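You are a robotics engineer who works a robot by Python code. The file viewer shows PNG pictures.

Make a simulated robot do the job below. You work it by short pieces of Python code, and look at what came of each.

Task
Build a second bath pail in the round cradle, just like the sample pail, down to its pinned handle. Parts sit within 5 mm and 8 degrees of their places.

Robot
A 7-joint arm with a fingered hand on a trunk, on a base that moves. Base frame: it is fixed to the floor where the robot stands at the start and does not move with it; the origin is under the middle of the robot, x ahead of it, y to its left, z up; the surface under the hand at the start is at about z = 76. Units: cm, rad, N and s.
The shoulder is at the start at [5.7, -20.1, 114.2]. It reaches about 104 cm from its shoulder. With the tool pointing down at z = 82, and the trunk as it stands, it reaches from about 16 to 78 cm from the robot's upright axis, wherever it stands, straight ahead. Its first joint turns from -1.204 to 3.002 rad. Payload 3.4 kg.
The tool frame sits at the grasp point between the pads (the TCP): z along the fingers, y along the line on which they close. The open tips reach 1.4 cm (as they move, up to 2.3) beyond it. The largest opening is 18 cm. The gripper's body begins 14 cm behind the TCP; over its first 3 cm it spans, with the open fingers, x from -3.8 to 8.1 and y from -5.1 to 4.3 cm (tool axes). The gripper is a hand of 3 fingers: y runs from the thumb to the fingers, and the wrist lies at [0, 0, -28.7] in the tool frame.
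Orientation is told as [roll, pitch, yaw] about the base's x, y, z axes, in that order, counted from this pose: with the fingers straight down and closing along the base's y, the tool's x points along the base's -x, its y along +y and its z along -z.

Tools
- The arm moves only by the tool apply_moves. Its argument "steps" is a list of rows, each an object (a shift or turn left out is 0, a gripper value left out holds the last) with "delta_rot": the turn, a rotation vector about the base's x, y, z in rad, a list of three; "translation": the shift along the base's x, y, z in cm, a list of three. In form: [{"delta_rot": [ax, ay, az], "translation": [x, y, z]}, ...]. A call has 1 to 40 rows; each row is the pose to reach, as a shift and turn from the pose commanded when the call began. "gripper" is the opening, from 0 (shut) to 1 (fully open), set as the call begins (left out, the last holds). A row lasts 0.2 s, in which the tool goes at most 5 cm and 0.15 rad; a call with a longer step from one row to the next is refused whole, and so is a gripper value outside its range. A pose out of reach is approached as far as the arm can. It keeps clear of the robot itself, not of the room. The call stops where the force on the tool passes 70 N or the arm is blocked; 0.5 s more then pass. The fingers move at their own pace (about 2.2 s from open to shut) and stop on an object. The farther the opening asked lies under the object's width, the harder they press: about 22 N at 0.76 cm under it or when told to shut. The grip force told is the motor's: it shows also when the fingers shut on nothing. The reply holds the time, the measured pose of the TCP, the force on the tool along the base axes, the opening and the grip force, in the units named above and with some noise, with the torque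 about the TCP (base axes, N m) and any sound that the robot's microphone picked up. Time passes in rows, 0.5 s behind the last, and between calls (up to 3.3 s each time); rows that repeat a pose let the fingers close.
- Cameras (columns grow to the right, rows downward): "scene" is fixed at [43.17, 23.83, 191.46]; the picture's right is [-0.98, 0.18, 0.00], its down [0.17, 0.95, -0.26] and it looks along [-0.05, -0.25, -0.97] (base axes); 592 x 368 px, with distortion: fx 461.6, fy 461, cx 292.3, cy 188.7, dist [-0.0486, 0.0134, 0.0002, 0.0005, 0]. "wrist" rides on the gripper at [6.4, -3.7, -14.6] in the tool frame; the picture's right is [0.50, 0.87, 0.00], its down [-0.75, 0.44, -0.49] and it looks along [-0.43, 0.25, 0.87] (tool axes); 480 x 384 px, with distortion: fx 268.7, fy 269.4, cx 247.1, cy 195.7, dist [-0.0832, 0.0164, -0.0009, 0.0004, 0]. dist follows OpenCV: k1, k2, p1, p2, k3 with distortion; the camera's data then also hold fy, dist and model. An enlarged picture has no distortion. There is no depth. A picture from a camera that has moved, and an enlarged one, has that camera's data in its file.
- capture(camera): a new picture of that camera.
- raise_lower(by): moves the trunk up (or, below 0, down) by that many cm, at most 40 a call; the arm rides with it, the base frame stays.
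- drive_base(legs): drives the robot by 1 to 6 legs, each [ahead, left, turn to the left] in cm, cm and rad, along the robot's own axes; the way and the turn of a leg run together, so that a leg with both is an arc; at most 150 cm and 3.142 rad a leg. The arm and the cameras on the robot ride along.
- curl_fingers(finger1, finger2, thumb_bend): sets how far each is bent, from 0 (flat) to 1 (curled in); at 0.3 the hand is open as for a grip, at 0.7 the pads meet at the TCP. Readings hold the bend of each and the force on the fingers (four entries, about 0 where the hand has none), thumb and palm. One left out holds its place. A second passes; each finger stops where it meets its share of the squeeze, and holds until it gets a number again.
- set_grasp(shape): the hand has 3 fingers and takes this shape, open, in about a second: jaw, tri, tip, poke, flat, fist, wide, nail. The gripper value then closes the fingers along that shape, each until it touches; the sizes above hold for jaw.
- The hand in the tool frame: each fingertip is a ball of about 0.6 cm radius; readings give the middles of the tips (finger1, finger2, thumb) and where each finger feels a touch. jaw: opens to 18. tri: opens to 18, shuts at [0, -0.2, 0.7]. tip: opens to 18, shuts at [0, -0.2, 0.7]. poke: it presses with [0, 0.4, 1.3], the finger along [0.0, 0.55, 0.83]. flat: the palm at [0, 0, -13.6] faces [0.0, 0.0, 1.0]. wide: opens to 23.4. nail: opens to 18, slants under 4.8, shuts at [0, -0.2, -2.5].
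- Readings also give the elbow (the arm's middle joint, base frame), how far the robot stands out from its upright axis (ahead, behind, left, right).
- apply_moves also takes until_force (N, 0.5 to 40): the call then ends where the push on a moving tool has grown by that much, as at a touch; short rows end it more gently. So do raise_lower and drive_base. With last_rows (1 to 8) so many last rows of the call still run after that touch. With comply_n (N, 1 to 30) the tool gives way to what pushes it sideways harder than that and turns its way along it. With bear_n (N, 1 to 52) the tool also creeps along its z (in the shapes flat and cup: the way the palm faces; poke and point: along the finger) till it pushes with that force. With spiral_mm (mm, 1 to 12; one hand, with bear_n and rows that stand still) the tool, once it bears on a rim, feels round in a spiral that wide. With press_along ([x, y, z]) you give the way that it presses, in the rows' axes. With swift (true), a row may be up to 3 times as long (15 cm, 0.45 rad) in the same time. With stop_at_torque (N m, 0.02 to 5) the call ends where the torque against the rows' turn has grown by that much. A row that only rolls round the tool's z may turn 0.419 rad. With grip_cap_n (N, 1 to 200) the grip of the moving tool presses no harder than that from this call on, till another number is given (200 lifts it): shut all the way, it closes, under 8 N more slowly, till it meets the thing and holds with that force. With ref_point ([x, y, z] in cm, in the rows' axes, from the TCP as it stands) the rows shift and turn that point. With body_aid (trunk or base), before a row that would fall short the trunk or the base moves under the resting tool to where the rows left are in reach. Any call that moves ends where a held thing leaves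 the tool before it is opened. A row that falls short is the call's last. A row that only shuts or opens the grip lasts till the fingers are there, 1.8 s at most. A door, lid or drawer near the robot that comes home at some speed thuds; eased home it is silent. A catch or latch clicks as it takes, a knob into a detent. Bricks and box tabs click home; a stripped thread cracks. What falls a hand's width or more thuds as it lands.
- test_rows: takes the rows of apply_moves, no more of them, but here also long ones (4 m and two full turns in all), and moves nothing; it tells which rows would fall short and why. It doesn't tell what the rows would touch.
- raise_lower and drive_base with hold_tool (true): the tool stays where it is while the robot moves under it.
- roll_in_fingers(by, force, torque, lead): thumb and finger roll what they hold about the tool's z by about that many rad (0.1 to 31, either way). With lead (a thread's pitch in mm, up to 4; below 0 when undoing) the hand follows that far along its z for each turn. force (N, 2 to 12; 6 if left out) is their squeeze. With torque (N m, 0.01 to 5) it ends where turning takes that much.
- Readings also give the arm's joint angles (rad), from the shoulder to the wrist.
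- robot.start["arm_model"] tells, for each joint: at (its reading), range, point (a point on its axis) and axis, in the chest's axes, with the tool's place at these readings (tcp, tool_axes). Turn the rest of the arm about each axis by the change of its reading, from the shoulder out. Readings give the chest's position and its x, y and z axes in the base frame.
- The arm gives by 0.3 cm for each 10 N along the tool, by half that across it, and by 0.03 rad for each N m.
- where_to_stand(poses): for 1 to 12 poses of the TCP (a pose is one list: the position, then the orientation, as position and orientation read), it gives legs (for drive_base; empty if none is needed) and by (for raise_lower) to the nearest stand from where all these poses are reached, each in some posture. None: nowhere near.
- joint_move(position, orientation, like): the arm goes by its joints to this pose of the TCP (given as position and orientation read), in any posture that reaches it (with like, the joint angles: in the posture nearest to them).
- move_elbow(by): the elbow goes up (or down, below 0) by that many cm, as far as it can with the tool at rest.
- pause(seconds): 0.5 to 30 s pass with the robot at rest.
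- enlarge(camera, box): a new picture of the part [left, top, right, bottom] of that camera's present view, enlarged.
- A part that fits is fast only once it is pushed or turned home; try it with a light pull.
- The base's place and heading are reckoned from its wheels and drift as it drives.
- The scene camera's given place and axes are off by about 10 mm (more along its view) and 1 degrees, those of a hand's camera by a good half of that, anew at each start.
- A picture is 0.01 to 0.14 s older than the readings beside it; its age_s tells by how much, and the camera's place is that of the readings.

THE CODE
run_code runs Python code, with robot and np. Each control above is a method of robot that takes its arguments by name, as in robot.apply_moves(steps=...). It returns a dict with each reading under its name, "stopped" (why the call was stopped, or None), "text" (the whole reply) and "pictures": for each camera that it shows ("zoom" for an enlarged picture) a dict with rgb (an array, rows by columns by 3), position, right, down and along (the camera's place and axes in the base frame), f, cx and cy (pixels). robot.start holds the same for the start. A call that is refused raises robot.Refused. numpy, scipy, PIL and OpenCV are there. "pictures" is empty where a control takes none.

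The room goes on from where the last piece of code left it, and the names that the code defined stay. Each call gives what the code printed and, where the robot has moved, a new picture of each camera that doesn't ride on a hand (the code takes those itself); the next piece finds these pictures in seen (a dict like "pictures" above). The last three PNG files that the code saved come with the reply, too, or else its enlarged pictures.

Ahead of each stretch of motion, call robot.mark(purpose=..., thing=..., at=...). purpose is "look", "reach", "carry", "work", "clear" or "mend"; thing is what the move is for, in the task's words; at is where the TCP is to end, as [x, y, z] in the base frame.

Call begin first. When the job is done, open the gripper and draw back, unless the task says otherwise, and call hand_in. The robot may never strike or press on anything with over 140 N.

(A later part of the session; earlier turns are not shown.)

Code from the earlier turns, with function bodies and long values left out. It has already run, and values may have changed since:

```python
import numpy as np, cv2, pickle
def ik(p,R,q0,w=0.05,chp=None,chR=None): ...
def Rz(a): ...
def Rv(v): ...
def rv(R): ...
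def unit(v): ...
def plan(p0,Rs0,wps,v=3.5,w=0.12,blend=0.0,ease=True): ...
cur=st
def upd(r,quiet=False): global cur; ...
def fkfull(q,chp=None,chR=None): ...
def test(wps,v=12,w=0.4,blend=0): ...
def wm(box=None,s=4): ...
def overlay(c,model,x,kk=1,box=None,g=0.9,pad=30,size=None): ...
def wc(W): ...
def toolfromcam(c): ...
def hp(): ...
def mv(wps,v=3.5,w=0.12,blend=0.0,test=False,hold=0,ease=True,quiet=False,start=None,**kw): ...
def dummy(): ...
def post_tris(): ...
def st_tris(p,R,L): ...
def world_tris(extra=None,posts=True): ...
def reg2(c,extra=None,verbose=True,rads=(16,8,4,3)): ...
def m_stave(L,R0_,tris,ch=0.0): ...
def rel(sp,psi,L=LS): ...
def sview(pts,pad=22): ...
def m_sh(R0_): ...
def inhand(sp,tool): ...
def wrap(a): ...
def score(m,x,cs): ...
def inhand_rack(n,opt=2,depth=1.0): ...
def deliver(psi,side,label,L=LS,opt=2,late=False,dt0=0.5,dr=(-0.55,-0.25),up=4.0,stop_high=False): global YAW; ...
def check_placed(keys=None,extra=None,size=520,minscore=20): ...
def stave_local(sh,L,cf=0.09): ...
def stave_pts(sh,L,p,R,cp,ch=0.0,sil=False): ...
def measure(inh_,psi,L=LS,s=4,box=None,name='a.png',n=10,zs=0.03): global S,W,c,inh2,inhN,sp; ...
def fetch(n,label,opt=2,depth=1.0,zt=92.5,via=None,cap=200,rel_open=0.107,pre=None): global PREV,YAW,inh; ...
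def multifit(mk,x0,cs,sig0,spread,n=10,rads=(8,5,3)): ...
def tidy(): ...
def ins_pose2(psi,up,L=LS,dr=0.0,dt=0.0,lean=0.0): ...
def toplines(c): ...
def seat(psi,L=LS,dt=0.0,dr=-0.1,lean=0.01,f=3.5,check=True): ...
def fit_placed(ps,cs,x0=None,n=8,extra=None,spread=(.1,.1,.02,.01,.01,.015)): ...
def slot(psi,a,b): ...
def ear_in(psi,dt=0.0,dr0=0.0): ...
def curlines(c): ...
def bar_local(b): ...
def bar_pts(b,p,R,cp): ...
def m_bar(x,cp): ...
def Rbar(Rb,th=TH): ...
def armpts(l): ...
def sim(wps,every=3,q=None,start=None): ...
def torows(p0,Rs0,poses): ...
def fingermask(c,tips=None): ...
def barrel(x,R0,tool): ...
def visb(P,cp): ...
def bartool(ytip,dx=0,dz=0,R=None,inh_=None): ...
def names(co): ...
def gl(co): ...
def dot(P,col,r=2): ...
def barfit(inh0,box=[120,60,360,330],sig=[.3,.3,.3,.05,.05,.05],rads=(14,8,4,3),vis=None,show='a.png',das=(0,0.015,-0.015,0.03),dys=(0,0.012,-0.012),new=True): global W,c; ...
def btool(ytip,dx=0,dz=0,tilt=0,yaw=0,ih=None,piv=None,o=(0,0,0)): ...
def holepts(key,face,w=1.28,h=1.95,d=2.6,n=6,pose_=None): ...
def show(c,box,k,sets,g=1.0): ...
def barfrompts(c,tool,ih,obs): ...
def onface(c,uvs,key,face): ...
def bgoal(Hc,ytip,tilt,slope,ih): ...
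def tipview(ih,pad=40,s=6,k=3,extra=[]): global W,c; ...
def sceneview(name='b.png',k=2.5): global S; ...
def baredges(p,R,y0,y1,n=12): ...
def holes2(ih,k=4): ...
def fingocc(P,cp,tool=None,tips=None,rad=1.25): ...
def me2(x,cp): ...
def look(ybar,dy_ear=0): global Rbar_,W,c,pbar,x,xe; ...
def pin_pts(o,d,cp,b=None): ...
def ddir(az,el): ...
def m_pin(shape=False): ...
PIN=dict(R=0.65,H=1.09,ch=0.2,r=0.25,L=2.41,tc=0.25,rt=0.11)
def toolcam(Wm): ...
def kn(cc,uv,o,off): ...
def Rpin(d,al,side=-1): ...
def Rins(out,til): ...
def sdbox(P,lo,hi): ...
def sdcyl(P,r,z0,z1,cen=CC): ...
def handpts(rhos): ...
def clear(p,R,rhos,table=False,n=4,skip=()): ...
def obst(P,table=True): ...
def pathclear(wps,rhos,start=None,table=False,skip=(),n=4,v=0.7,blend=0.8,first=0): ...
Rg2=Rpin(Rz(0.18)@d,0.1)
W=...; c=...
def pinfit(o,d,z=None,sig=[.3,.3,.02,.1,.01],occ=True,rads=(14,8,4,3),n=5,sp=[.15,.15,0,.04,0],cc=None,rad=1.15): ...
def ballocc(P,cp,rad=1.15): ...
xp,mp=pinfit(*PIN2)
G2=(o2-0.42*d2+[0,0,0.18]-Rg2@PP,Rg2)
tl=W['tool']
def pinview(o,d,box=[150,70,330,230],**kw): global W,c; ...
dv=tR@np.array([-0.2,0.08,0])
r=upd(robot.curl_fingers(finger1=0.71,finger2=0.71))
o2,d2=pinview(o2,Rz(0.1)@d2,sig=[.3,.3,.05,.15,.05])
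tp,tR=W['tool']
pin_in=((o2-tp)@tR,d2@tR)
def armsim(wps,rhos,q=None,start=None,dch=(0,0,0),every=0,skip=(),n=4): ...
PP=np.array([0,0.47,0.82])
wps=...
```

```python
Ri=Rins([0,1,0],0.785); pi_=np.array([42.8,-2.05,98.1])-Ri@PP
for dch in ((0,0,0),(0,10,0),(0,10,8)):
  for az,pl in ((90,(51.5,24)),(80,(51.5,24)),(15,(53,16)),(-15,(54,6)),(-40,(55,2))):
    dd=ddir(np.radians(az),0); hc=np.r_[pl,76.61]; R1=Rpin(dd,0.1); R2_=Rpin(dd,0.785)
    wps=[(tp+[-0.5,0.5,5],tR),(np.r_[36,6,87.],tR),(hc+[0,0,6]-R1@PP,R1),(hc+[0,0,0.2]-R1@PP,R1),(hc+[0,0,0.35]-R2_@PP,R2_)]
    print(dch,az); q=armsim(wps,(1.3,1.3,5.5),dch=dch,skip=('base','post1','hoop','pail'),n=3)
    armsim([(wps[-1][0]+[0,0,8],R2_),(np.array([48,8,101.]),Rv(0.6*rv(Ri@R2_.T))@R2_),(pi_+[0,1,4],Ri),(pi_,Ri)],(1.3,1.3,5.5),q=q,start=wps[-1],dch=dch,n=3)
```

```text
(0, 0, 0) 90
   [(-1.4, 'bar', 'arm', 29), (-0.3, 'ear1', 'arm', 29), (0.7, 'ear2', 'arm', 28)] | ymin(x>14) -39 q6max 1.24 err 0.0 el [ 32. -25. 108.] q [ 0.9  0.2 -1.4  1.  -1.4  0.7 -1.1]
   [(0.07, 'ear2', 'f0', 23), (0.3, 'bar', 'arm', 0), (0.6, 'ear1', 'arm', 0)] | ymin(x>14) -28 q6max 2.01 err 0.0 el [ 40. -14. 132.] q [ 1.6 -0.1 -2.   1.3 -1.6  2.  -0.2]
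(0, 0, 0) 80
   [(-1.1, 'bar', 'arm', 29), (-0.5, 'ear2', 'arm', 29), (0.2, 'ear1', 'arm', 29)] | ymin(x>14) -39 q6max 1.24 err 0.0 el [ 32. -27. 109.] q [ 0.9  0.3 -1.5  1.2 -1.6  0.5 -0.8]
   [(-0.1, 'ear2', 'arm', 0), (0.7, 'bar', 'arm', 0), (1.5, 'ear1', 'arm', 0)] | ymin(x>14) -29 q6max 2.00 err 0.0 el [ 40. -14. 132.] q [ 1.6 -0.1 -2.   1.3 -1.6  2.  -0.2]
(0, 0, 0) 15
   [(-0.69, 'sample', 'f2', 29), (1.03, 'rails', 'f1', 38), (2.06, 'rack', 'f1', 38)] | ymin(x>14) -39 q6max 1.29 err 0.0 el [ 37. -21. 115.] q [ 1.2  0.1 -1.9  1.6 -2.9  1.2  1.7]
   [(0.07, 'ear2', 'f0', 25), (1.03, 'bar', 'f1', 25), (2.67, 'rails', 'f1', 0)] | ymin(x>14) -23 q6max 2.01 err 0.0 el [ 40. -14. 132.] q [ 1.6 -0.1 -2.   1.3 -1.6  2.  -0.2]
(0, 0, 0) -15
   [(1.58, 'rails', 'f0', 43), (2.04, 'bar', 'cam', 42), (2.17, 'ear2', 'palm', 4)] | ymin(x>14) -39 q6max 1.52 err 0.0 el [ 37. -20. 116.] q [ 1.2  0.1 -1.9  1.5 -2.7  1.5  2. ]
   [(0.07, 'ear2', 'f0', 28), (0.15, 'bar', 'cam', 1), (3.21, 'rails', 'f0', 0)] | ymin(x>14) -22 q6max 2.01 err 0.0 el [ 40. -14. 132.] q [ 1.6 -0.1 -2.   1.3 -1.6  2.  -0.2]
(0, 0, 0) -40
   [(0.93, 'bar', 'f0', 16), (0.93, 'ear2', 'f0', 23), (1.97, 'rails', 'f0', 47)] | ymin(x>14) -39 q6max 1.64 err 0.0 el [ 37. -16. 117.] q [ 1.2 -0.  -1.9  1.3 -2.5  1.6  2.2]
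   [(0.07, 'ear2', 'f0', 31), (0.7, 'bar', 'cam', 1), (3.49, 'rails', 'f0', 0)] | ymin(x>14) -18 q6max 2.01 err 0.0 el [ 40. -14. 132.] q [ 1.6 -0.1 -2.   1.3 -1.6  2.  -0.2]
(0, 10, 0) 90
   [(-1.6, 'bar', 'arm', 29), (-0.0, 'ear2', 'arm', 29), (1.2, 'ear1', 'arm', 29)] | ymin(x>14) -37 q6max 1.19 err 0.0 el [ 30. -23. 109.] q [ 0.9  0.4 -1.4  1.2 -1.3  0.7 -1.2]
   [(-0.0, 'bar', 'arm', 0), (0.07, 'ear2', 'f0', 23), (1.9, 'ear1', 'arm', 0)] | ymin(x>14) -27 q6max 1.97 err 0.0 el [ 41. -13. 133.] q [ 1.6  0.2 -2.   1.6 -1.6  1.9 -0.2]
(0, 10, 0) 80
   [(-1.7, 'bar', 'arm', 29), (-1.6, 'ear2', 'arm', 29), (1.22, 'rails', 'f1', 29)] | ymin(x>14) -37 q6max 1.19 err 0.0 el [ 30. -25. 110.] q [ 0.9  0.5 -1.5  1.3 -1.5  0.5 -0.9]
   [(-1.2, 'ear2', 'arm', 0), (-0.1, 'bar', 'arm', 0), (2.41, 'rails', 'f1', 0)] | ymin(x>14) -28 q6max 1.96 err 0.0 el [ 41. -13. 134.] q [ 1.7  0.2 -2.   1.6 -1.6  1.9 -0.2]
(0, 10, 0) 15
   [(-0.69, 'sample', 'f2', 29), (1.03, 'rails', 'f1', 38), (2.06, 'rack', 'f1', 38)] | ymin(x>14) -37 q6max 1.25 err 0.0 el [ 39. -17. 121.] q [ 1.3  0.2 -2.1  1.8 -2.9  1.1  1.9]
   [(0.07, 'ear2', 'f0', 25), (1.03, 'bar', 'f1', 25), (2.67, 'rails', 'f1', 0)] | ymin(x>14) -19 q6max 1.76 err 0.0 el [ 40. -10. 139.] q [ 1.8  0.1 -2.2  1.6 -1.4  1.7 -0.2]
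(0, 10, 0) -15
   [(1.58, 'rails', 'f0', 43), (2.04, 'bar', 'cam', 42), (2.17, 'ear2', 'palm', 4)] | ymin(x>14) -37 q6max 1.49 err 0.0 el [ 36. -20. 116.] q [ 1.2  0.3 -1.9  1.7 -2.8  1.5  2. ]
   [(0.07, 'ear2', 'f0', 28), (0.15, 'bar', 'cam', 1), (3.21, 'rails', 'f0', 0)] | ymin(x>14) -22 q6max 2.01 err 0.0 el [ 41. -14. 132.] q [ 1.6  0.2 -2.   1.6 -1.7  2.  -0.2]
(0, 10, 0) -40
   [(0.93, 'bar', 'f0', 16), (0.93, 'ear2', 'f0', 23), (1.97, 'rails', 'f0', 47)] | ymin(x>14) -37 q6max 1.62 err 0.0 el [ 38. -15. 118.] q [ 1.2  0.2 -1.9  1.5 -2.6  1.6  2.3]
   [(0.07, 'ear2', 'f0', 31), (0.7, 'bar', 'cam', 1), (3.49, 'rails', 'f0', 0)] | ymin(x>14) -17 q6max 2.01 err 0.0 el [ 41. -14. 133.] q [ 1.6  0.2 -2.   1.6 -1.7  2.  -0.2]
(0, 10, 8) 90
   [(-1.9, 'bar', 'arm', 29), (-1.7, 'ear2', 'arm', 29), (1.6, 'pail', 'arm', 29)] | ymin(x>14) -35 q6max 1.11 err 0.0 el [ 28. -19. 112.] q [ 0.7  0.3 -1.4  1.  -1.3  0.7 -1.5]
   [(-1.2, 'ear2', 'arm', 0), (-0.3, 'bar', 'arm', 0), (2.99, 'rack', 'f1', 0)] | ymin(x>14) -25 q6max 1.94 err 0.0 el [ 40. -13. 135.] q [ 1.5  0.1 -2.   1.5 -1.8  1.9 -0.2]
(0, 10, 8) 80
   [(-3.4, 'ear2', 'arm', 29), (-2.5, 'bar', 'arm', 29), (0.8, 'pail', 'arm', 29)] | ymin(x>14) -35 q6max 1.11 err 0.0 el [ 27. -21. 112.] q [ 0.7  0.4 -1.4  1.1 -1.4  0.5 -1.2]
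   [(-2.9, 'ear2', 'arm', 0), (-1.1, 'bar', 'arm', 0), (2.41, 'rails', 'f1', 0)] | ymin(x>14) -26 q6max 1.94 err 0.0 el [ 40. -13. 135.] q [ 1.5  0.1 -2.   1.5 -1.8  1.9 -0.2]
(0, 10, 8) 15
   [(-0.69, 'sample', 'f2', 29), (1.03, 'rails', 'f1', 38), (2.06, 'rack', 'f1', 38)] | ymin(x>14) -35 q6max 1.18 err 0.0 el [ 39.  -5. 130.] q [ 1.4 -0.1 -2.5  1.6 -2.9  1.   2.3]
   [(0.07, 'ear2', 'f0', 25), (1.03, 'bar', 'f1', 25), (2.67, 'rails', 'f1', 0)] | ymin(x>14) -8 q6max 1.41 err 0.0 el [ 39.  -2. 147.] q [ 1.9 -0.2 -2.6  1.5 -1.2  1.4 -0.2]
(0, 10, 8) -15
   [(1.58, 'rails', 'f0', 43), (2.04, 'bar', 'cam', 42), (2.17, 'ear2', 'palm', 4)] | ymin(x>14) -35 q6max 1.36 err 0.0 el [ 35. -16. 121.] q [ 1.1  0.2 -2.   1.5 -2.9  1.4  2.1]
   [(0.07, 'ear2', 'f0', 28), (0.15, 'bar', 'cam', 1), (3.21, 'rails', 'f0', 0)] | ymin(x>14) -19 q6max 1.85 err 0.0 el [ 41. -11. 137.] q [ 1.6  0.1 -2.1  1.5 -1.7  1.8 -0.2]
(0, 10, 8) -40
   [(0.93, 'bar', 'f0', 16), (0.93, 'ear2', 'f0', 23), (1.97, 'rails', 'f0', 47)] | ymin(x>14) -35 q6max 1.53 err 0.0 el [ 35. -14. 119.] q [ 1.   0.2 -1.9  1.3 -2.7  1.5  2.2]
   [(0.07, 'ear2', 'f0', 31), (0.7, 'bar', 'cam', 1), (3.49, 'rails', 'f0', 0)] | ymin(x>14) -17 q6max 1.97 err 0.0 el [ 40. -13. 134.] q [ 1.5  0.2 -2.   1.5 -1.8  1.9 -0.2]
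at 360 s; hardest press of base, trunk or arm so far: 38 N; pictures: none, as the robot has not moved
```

```python
for az,pl in ((131,(52,6)),(120,(52,7)),(110,(52.5,7)),(145,(53,4)),(-5,(54,9))):
    dd=ddir(np.radians(az),0); hc=np.r_[pl,76.61]; R1=Rpin(dd,0.1); R2_=Rpin(dd,0.785)
    wps=[(tp+[-0.5,0.5,4],tR),(np.r_[35,6,84.5],tR),(np.r_[46,8,84.],R1),(hc+[0,0,3]-R1@PP,R1),(hc+[0,0,0.2]-R1@PP,R1),(hc+[0,0,0.35]-R2_@PP,R2_)]
    print(az); q=armsim(wps,(1.3,1.3,5.5),skip=('base',),n=5)
    w2=[(wps[-1][0]+[0,1,8],R2_),(np.array([50,8,99.]),Rv(0.5*rv(Ri@R2_.T))@R2_),(pi_+[0,2,3],Ri),(pi_,Ri)]
    armsim(w2,(1.3,1.3,5.5),q=q,start=wps[-1],n=4); print('  ',test(wps+w2))
```

```text
131
   [(1.21, 'post1', 'f0', 0), (1.29, 'hoop', 'f0', 0), (1.51, 'pail', 'f0', 0), (1.64, 'bar', 'f1', 10), (1.7, 'ear1', 'arm', 24)] | ymin(x>14) -38 q6max 1.46 err 0.0 el [ 35. -22. 112.] q [ 1.   0.1 -1.5  0.5 -1.1  1.5 -2.2]
   [(0.07, 'ear2', 'f0', 22), (1.03, 'bar', 'f1', 22), (2.85, 'post0', 'f1', 0), (2.9, 'ear1', 'arm', 0)] | ymin(x>14) -30 q6max 1.97 err 0.0 el [ 40. -14. 133.] q [ 1.6 -0.1 -2.   1.3 -1.5  1.9 -0.2]
   (10, 'every row is in reach')
120
   [(0.3, 'ear1', 'arm', 24), (1.21, 'post1', 'f0', 0), (1.29, 'hoop', 'f0', 0), (1.51, 'pail', 'f0', 0), (1.99, 'bar', 'f1', 10)] | ymin(x>14) -38 q6max 1.27 err 0.0 el [ 33. -28. 111.] q [ 1.   0.3 -1.4  0.7 -1.1  1.3 -1.9]
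   [(0.07, 'ear2', 'f0', 22), (1.03, 'bar', 'f1', 22), (1.4, 'ear1', 'arm', 0), (2.52, 'post0', 'f1', 0)] | ymin(x>14) -32 q6max 1.98 err 0.0 el [ 40. -14. 133.] q [ 1.6 -0.1 -2.   1.3 -1.6  2.  -0.2]
   (10, 'every row is in reach')
110
   [(-0.5, 'ear1', 'arm', 24), (0.8, 'bar', 'arm', 24), (1.0, 'post0', 'palm', 24), (1.21, 'post1', 'f0', 0), (1.29, 'hoop', 'f0', 0)] | ymin(x>14) -38 q6max 1.22 err 0.0 el [ 32. -31. 110.] q [ 0.9  0.4 -1.4  0.9 -1.1  1.1 -1.8]
   [(0.07, 'ear2', 'f0', 21), (0.6, 'ear1', 'arm', 0), (1.03, 'bar', 'f1', 21), (1.71, 'post0', 'f1', 0)] | ymin(x>14) -35 q6max 1.99 err 0.0 el [ 40. -14. 132.] q [ 1.6 -0.1 -2.   1.3 -1.6  2.  -0.2]
   (10, 'every row is in reach')
145
   [(1.21, 'post1', 'f0', 0), (1.29, 'hoop', 'f0', 0), (1.46, 'bar', 'f1', 10), (1.51, 'pail', 'f0', 0), (1.86, 'sample', 'cam', 25)] | ymin(x>14) -38 q6max 1.60 err 1.5 el [ 36. -17. 113.] q [ 1.1 -0.  -2.6  0.1 -0.1  1.6 -2.5]
   [(0.07, 'ear2', 'f0', 23), (1.03, 'bar', 'f1', 23), (1.86, 'sample', 'cam', 0), (4.3, 'post0', 'f1', 0)] | ymin(x>14) -22 q6max 1.66 err 0.9 el [ 35.  -4. 145.] q [ 2.  -0.4 -2.6  1.4 -0.9  1.4 -0.3]
   (11, 'every row is in reach')
-5
   [(1.22, 'post1', 'f0', 0), (1.3, 'hoop', 'f0', 0), (1.48, 'bar', 'f0', 20), (1.51, 'pail', 'f0', 0), (1.84, 'sample', 'f2', 36)] | ymin(x>14) -38 q6max 1.45 err 0.0 el [ 37. -21. 114.] q [ 1.1  0.1 -1.8  1.6 -2.8  1.4  1.9]
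   [(0.07, 'ear2', 'f0', 27), (1.03, 'bar', 'f1', 27), (3.51, 'rails', 'f0', 0), (4.01, 'sample', 'f2', 3)] | ymin(x>14) -23 q6max 2.01 err 0.0 el [ 40. -14. 132.] q [ 1.6 -0.1 -2.   1.3 -1.6  2.  -0.2]
   (17, 'every row is in reach')
at 360 s; hardest press of base, trunk or arm so far: 38 N; pictures: scene
```

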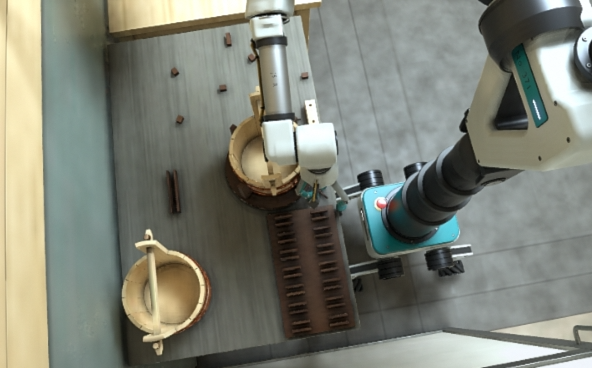

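```python
dd=ddir(np.radians(-5),0); hc=np.array([54,10.,76.61]); R1=Rpin(dd,0.1); R2_=Rpin(dd,0.785)
tl=hp(); Tset=(np.r_[(hc-R1@PP)[:2],tl[0][2]],R1)
wps=[(tl[0]+[-0.5,0.5,4],tl[1]),(np.r_[34,8,85.],Rv(0.25*rv(R1@tl[1].T))@tl[1]),(np.r_[47,11.5,84.],Rv(0.85*rv(R1@tl[1].T))@tl[1]),(Tset[0]+[0,0,3.0],R1),(Tset[0]+[0,0,0.9],R1)]
armsim(wps,(1.3,1.3,5.5),skip=('base',),n=5)
if mv(wps,v=3,w=0.14,blend=0.8,test=True):
    robot.mark(purpose='carry',thing='first pin, to open table for a tilted grip',at=[float(v) for v in Tset[0]])
    r=mv(wps,v=3,w=0.14,blend=0.8,hold=1); print(r['fingertips'])
    tp,tR=hp(); o2,d2=pinview(tp+tR@pin_in[0],tR@pin_in[1],sig=[.1,.1,.1,.1,.1],sp=[.05,.05,.05,.03,.03]); print(W['tool'][0]-wps[-1][0])
```

```text
[(1.09, 'sample', 'f2', 27), (1.21, 'post1', 'f0', 0), (1.29, 'hoop', 'f0', 0), (1.51, 'pail', 'f0', 0), (2.41, 'rails', 'f2', 0)] | ymin(x>14) -38 q6max 1.39 err 0.0 el [ 37. -21. 116.] q [ 1.2  0.1 -1.6  1.1 -2.   1.3  1.2]
21 every row is in reach
t=365.3 p [54.42, 9.82, 78.36] o [-0.1, 0.0, 1.489] F [0.3, -0.5, -0.1] M [-0.01, -0.02, 0.01] w 4.6 ff [2.3, 2.1, 0.0, 0.0, 0.0, 0.0]  
    touch [[0.66, 0.36, 0.88], [-0.67, 0.53, 0.96], None]
    hardest press of base, trunk or arm so far 38 N
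    stops so far 1
[[0.97, 0.5, 0.8], [-1.24, 0.51, 0.68], [-0.01, -5.53, 0.79]]
  scores [22, 22, 22, 22, 22, 22]
pin [54.39 10.08 77.21] [ 0.988 -0.155 -0.019] in tool [-0.04  0.13  1.11] [ 0.073 -0.99   0.119]
   ball: along -0.33 off [-0.15 -1.02  0.26] 1.07
   ball: along -0.51 off [0.19 1.15 0.38] 1.23
[ 0.017  0.07  -0.373]
at 365 s; hardest press of base, trunk or arm so far: 38 N; pictures: scene, a.png, z.png
```

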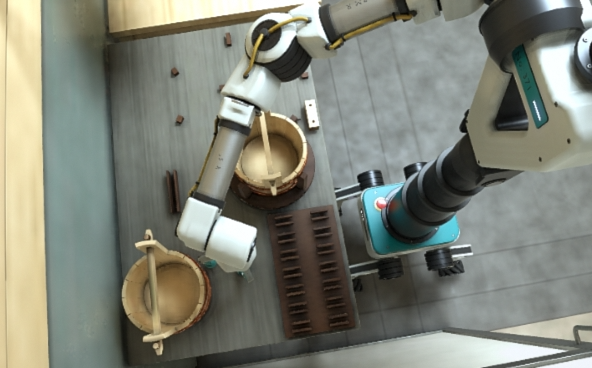

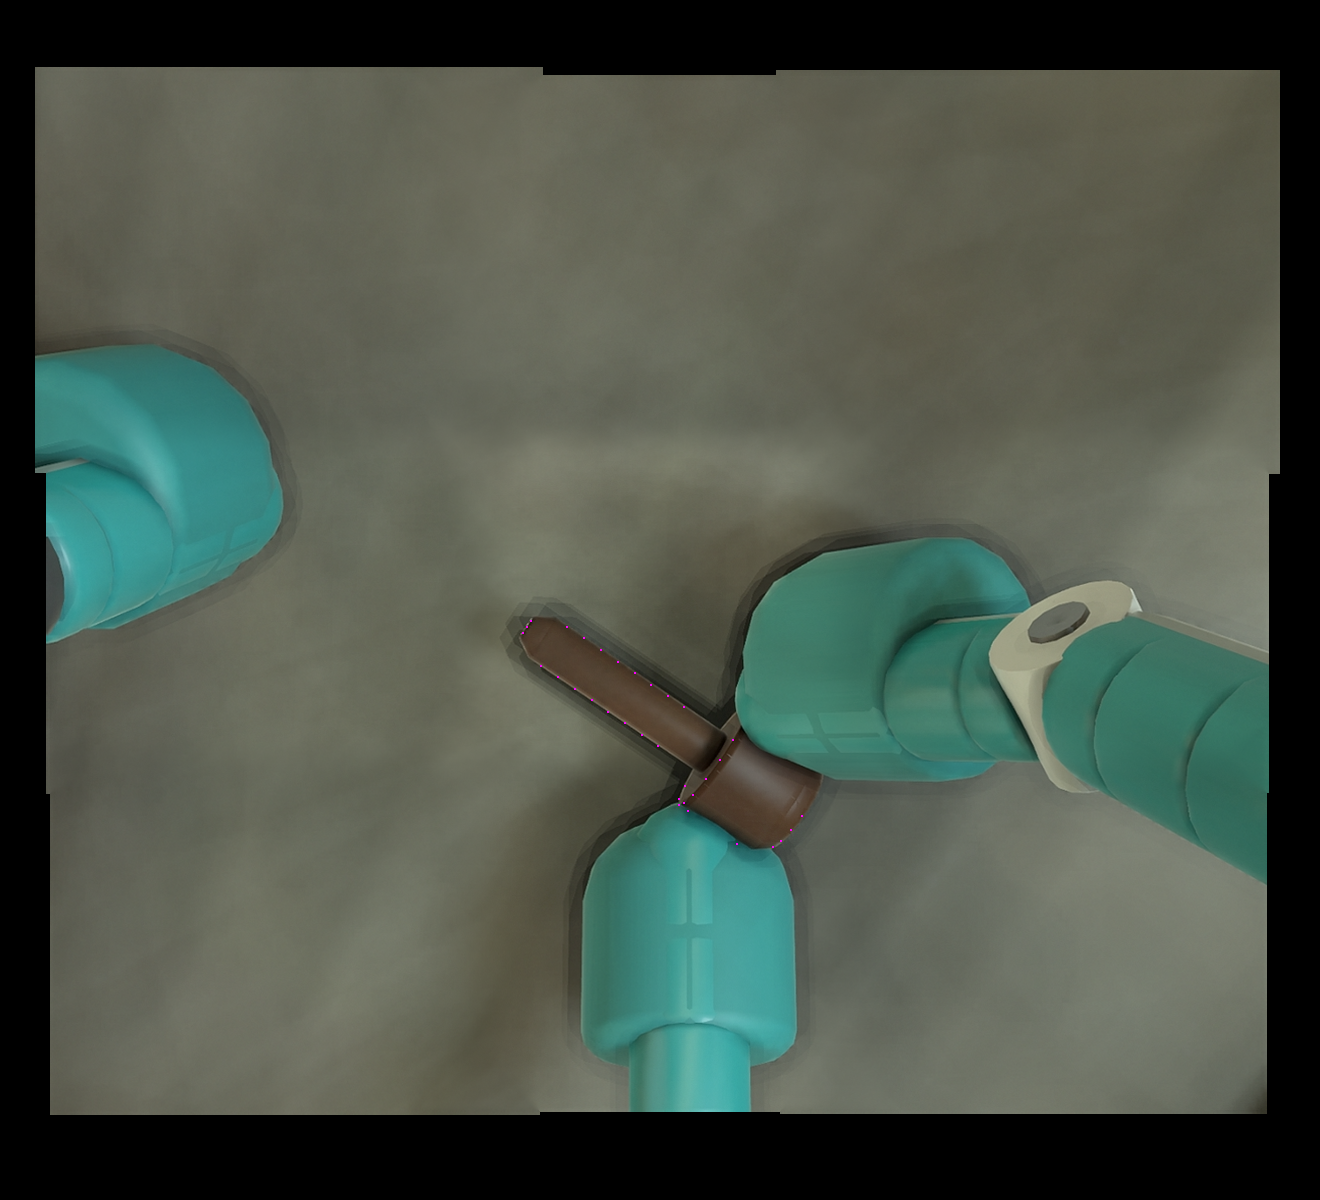

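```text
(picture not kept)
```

```python
print(cur['elbow'],cur['joint angles'],cur['chest position'])
r=upd(robot.apply_moves(steps=[{'translation':[0,0,-k]} for k in (0.3,0.55,0.72)],until_force=2.5))
tl=hp(); print(tl[0]); hc2=tl[0]+tl[1]@PP
R2_=Rv(tl[1][:,0]*0)@Rpin(ddir(np.radians(-6.5),0),0.785)
armsim([(hc2+[0,0,0.4]-R2_@PP,R2_)],(1.5,1.5,5.5),n=5); print(test([(hc2+[0,0,0.4]-R2_@PP,R2_)]))
o2,d2=pinview(o2-[0,0,0.65],d2,sig=[.15,.15,.15,.1,.1],sp=[.05,.05,.05,.03,.03])
```

```text
[37.34, -21.29, 116.28] [1.15, 0.117, -1.552, 1.134, -2.046, 1.326, 1.157] [0.72, -0.33, 132.07]
t=366.3 p [54.4, 9.88, 77.64] o [-0.102, 0.0, 1.489] F [0.1, 0.3, -0.1] M [-0.04, -0.02, -0.01] w 4.6 ff [2.3, 2.2, 0.1, 0.1, 0.1, 0.0]  
    touch [[0.58, 0.38, 0.8], [-0.62, 0.45, 0.85], None]
    hardest press of base, trunk or arm so far 38 N
    stops so far 1
[54.324  9.833 77.68 ]
   [(1.48, 'sample', 'f2', 0), (2.0, 'rails', 'f0', 6), (2.97, 'rack', 'f0', 6), (3.8, 'bar', 'cam', 6), (4.2, 'ear2', 'arm', 6)] | ymin(x>14) -23 q6max 1.48 err 0.0 el [ 36. -20. 114.] q [ 1.1  0.1 -1.8  1.6 -2.8  1.5  1.9]
(2, 'every row is in reach')
  scores [23, 23, 23, 23, 23, 23]
pin [54.31  9.88 76.54] [ 0.988 -0.153 -0.011] in tool [-0.04  0.14  1.13] [ 0.073 -0.991  0.112]
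   ball: along -0.33 off [-0.16 -1.03  0.29] 1.08
   ball: along -0.51 off [0.18 1.15 0.41] 1.23
at 366 s; hardest press of base, trunk or arm so far: 38 N; pictures: scene, a.png, z.png
```

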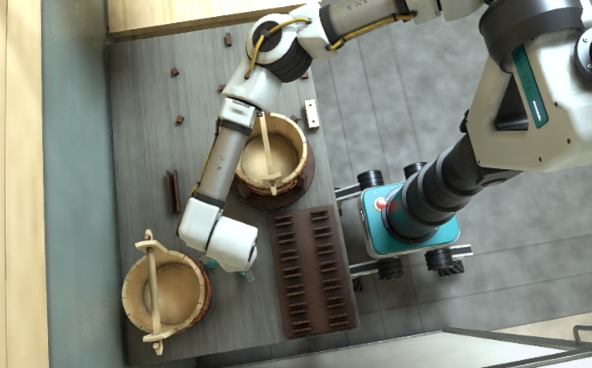

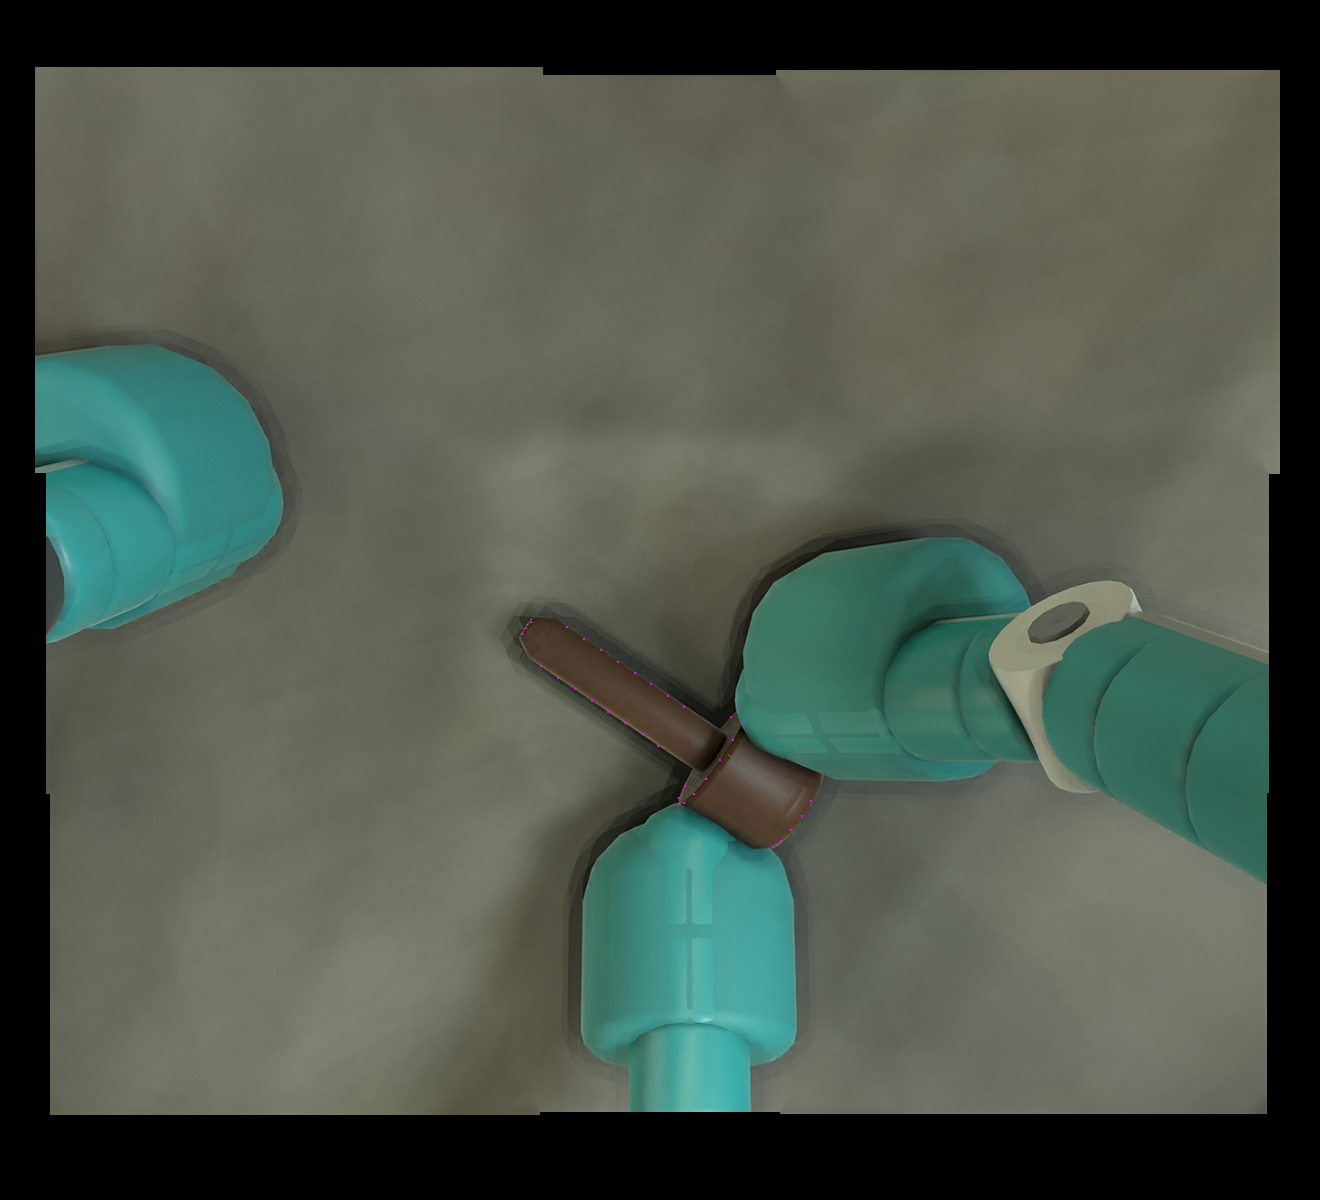

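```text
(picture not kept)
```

```python
robot.mark(purpose='reach',thing='first pin, tilted grip',at=[float(v) for v in hc2+[0,0,0.1]-R2_@PP])
r=upd(robot.curl_fingers(finger1=0.657,finger2=0.657)); print(r['fingertips'])
o2,d2=pinview(np.r_[o2[:2],76.6],d2*[1,1,0],sig=[.2,.2,.1,.1,.02],sp=[.1,.1,.05,.03,0])
```

```text
t=367.1 p [54.39, 9.86, 77.62] o [-0.102, 0.0, 1.489] F [0.1, 0.14, 0.07] M [-0.01, 0.01, 0.01] w 5.04 ff [0.0, 0.1, 0.0, 0.0, 0.0, 0.0]  
    hardest press of base, trunk or arm so far 38 N
    stops so far 1
[[1.55, 0.89, 0.81], [-1.68, 0.93, 0.84], [-0.01, -5.53, 0.79]]
  scores [35, 35, 35, 35, 35, 35]
pin [54.2   9.77 76.62] [ 0.988 -0.152 -0.011] in tool [0.05 0.22 1.02] [ 0.072 -0.991  0.112]
   ball: along -0.59 off [-0.23 -1.53  0.14] 1.55
   ball: along -0.85 off [0.26 1.65 0.1 ] 1.68
at 367 s; hardest press of base, trunk or arm so far: 38 N; pictures: scene, a.png, z.png
```

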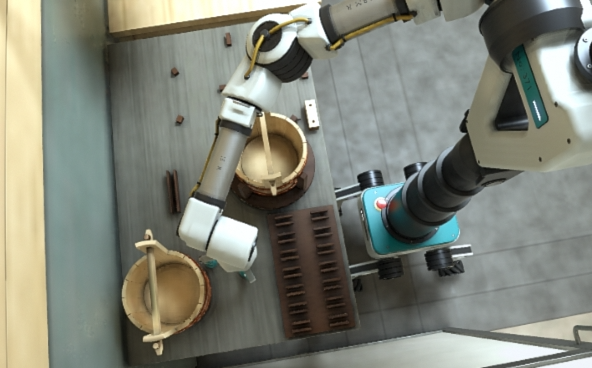

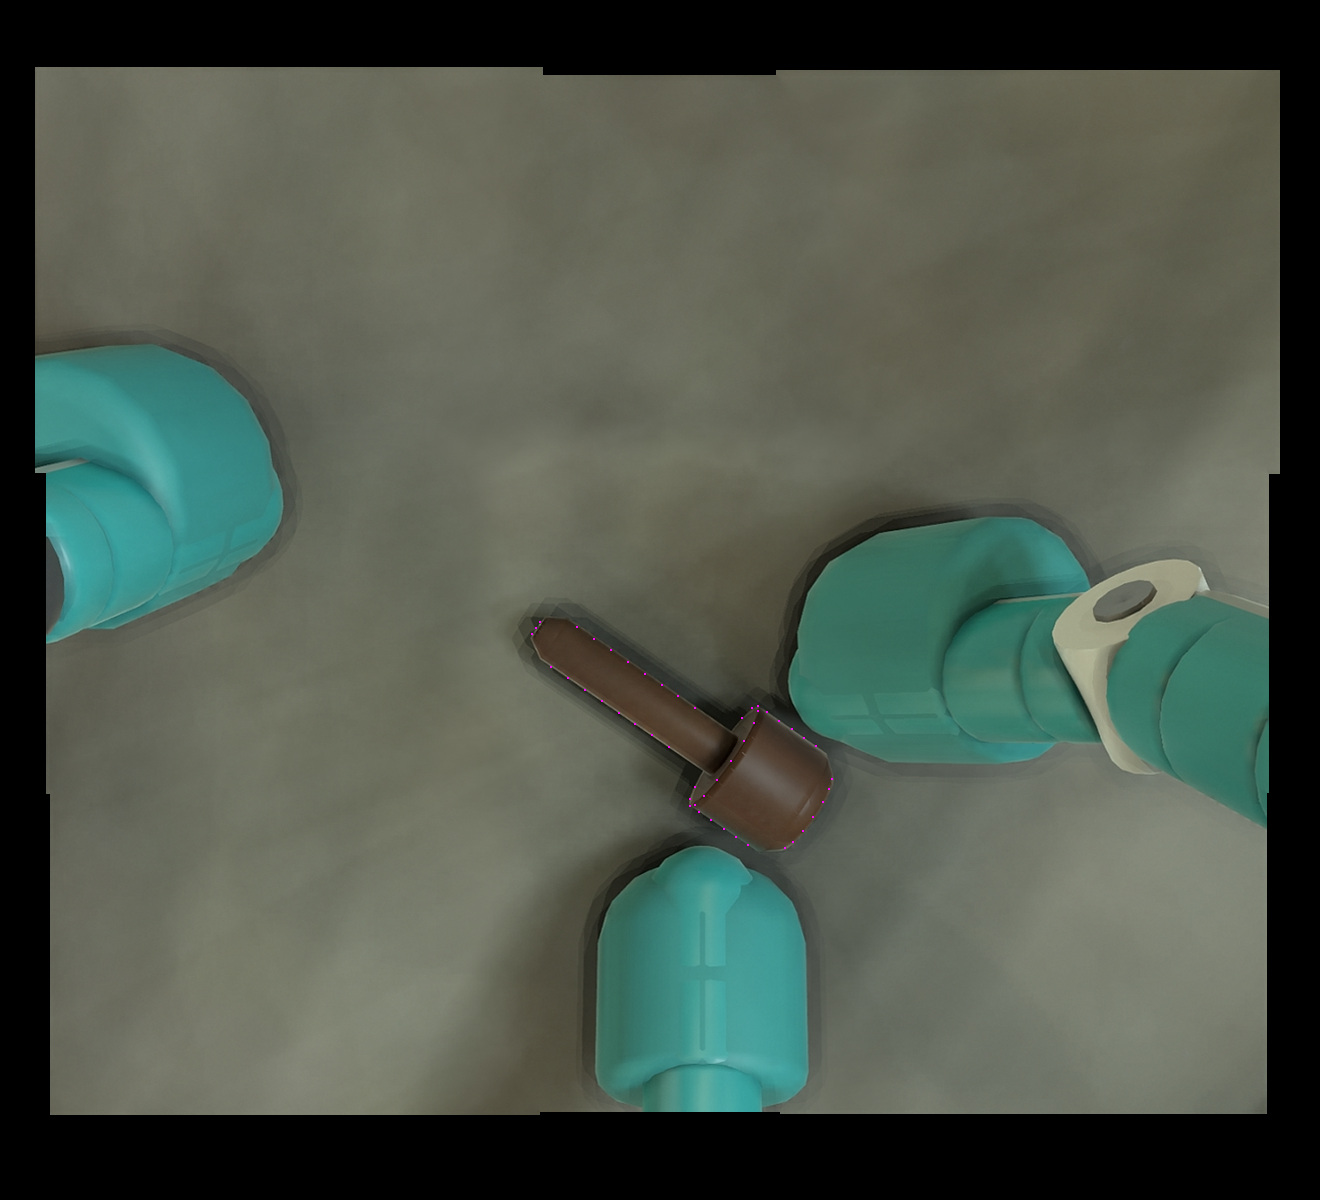

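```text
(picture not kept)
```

```python
d2=unit(d2*[1,1,0]); R2_=Rpin(d2,0.785); tl=W['tool']
hc2=o2-0.45*d2
pin0=tl[0]+tl[1]@PP; pin1=hc2+[0,0,0.9]; rot=rv(R2_@tl[1].T); ps=[]
for k in (0.05,0.17,0.33,0.5,0.67,0.83,0.95,1,1):
    Rk=Rv(k*rot)@tl[1]; ps.append((pin0+(pin1-pin0)*min(1,1.5*k)-Rk@PP,Rk))
rows=torows(*tl,ps); print(robot.test_rows(steps=rows)['text'].split('\n')[0])
r=upd(robot.apply_moves(steps=rows)); print(r['elbow'],r['joint angles'])
r=upd(robot.curl_fingers(finger1=0.675,finger2=0.675)); print(r['fingertips'])
o2,d2=pinview(o2,d2,sig=[.25,.25,.1,.1,.02],sp=[.15,.15,.05,.03,0]); print(W['tool'][0]-ps[-1][0])
```

```text
every row is in reach
t=369.8 p [53.64, 9.91, 78.63] o [-0.778, -0.005, 1.416] F [0.3, 0.2, 0.4] M [0.03, 0.0, -0.01] w 5.01 ff [0.1, 0.0, 0.1, 0.0, 0.0, 0.1]  
    hardest press of base, trunk or arm so far 38 N
    stops so far 1
[37.97, -17.87, 117.29] [1.206, 0.023, -1.929, 1.532, -2.716, 1.473, 1.986]
t=370.7 p [53.56, 9.9, 78.38] o [-0.778, -0.005, 1.416] F [-0.14, -0.13, 0.16] M [0.01, -0.01, 0.01] w 4.78 ff [0.1, 0.0, 0.1, 0.0, 0.0, 0.1]  
    hardest press of base, trunk or arm so far 38 N
    stops so far 1
[[1.14, 0.55, 0.78], [-1.24, 0.71, 0.67], [-0.01, -5.53, 0.79]]
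  scores [24, 24, 24, 24, 24, 24]
pin [54.25  9.97 76.52] [ 0.987 -0.16  -0.001] in tool [-0.    0.91  1.87] [ 0.006 -0.711  0.703]
   ball: along -0.5 off [-0.18 -1.14  1.02] 1.54
   ball: along -0.71 off [0.2  1.21 1.  ] 1.58
[0.071 0.176 0.059]
at 371 s; hardest press of base, trunk or arm so far: 38 N; pictures: scene, a.png, z.png
```

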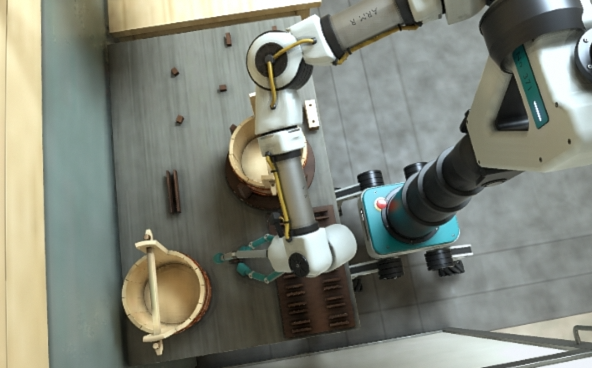

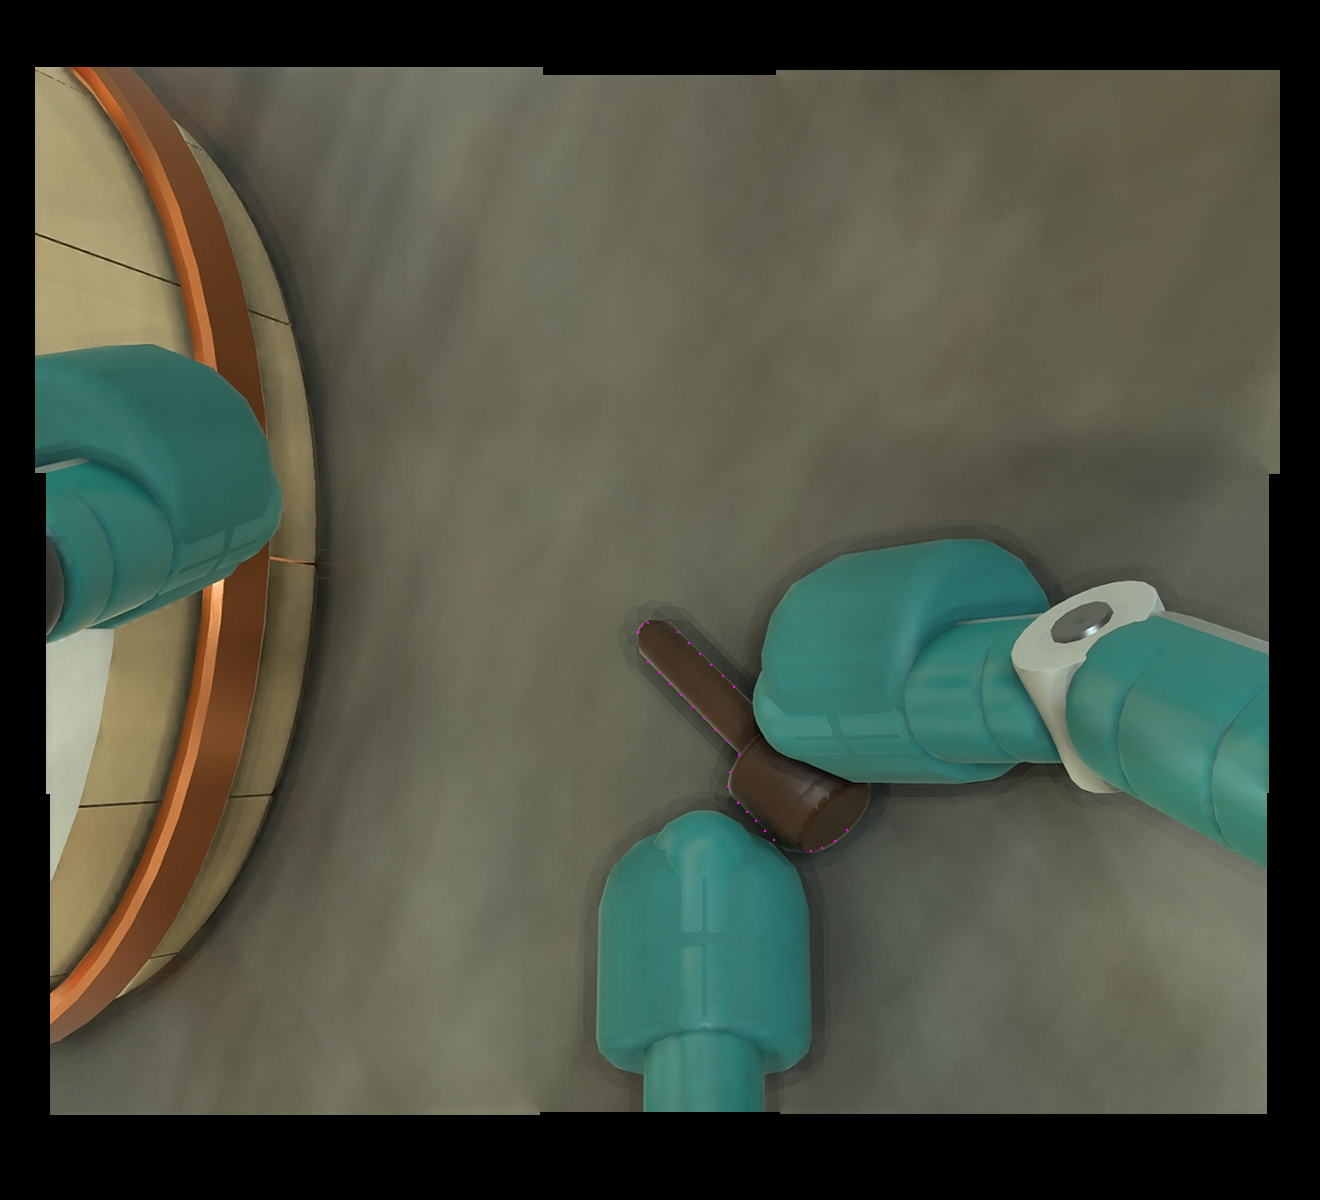

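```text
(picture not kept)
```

```python
r=upd(robot.apply_moves(steps=[{'translation':[float(0.08*d2[0]*k),float(0.08*d2[1]*k),-0.8*k]} for k in (0.4,0.7,0.87,1)],until_force=2.0))
o2,d2=pinview(o2,d2,sig=[.2,.2,.1,.1,.02],sp=[.1,.1,.05,.03,0])
```

```text
t=372.2 p [53.64, 9.79, 77.72] o [-0.778, -0.005, 1.416] F [0.7, -0.1, 0.2] M [0.01, -0.01, 0.0] w 4.86 ff [1.5, 0.9, 0.0, 0.0, 0.0, 0.0]  
    touch [[0.8, 0.86, 0.99], [-0.56, 0.82, 0.75], None]
    hardest press of base, trunk or arm so far 38 N
    stops so far 1
  scores [27, 27, 26, 26, 22, 22]
pin [54.08  9.82 76.5 ] [ 0.986 -0.166  0.002] in tool [0.05 0.51 1.14] [ 0.014 -0.713  0.702]
   ball: along -0.39 off [-0.2  -1.2   0.21] 1.23
   ball: along -0.44 off [0.19 1.11 0.25] 1.15
at 372 s; hardest press of base, trunk or arm so far: 38 N; pictures: scene, a.png, z.png
```

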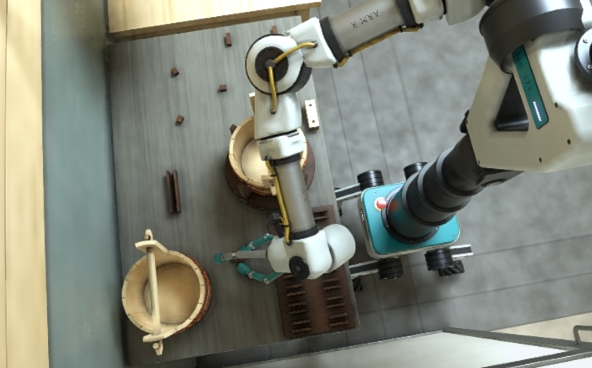

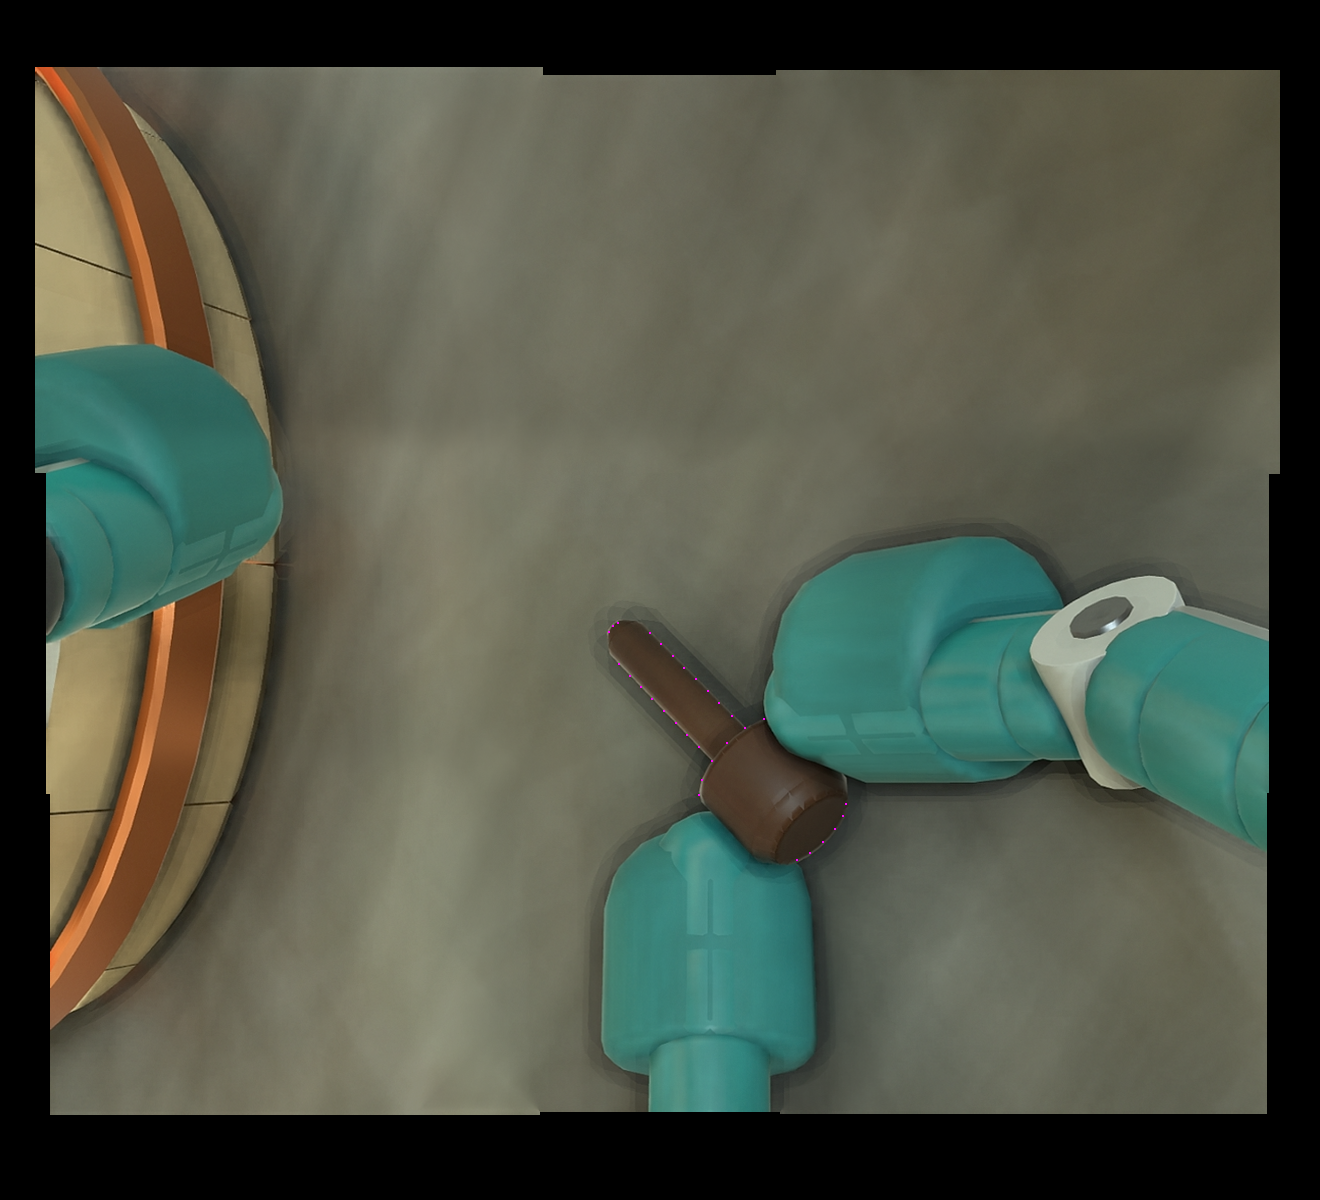

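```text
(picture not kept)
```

```python
r=upd(robot.curl_fingers(finger1=0.71,finger2=0.71)); print(r['fingertips'])
o2,d2=pinview(o2,d2,sig=[.15,.15,.1,.1,.05],sp=[.1,.1,.05,.03,0.02]); tp,tR=W['tool']; pin_in=((o2-tp)@tR,d2@tR)
def pintool(tip,out,pin_in,lean=(0,0)):
    R=Rins(out,0.785); dw=R@pin_in[1]; want=unit(np.array([lean[0],lean[1],-1.])); ax=np.cross(dw,want); R=Rv(ax)@R
    return np.array(tip)-R@(pin_in[0]+PIN['L']*pin_in[1]),R
HOLE2=np.array([42.8,-2.03,96.62]); Th=pintool(HOLE2+[0,0.1,1.3],[0,1,0],pin_in); print(Th)
tl=W['tool']; rot=rv(Th[1]@tl[1].T)
wps=[(tl[0]+[0,0.5,6],tl[1]),(np.array([52,10,95.]),Rv(0.4*rot)@tl[1]),(np.array([45,4.5,102.]),Rv(0.9*rot)@tl[1]),(Th[0]+[0,1,1.0],Th[1]),Th]
armsim(wps,(1.3,1.3,5.5),n=6); mv(wps,v=3,w=0.14,blend=0.8,test=True)
```

```text
t=373.1 p [53.61, 9.81, 77.72] o [-0.778, -0.005, 1.416] F [-0.24, -0.11, 0.95] M [-0.03, -0.02, 0.02] w 4.66 ff [5.8, 4.7, 0.1, 0.1, 0.0, 0.1]  
    touch [[0.92, 0.49, 1.05], [-0.41, 0.54, 0.8], None]
    hardest press of base, trunk or arm so far 38 N
    stops so far 1
[[1.25, 0.51, 0.88], [-0.8, 0.44, 0.72], [-0.01, -5.53, 0.79]]
  scores [24, 24, 24, 23, 22, 21]
pin [54.29  9.66 76.54] [ 0.996 -0.09   0.006] in tool [0.2  0.29 1.29] [-0.062 -0.714  0.698]
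   ball: along -0.52 off [-0.09 -1.02  0.13] 1.03
   ball: along -0.45 off [0.09 1.02 0.31] 1.07
(array([ 42.558,  -0.805, 101.017]), array([[ 0.998, -0.044,  0.044],
       [ 0.   , -0.699, -0.715],
       [ 0.062,  0.714, -0.698]]))
   [(1.76, 'ear2', 'f1', 25), (2.1, 'bar', 'f2', 25), (3.17, 'rails', 'f0', 0), (3.69, 'sample', 'f2', 4), (4.19, 'rack', 'f0', 0), (7.33, 'pail', 'cam', 0)] | ymin(x>14) -19 q6max 2.01 err 0.0 el [ 40. -14. 134.] q [ 1.7 -0.1 -1.9  1.4 -1.6  2.  -0.1]
19 every row is in reach
at 373 s; hardest press of base, trunk or arm so far: 38 N; pictures: scene, a.png, z.png
```

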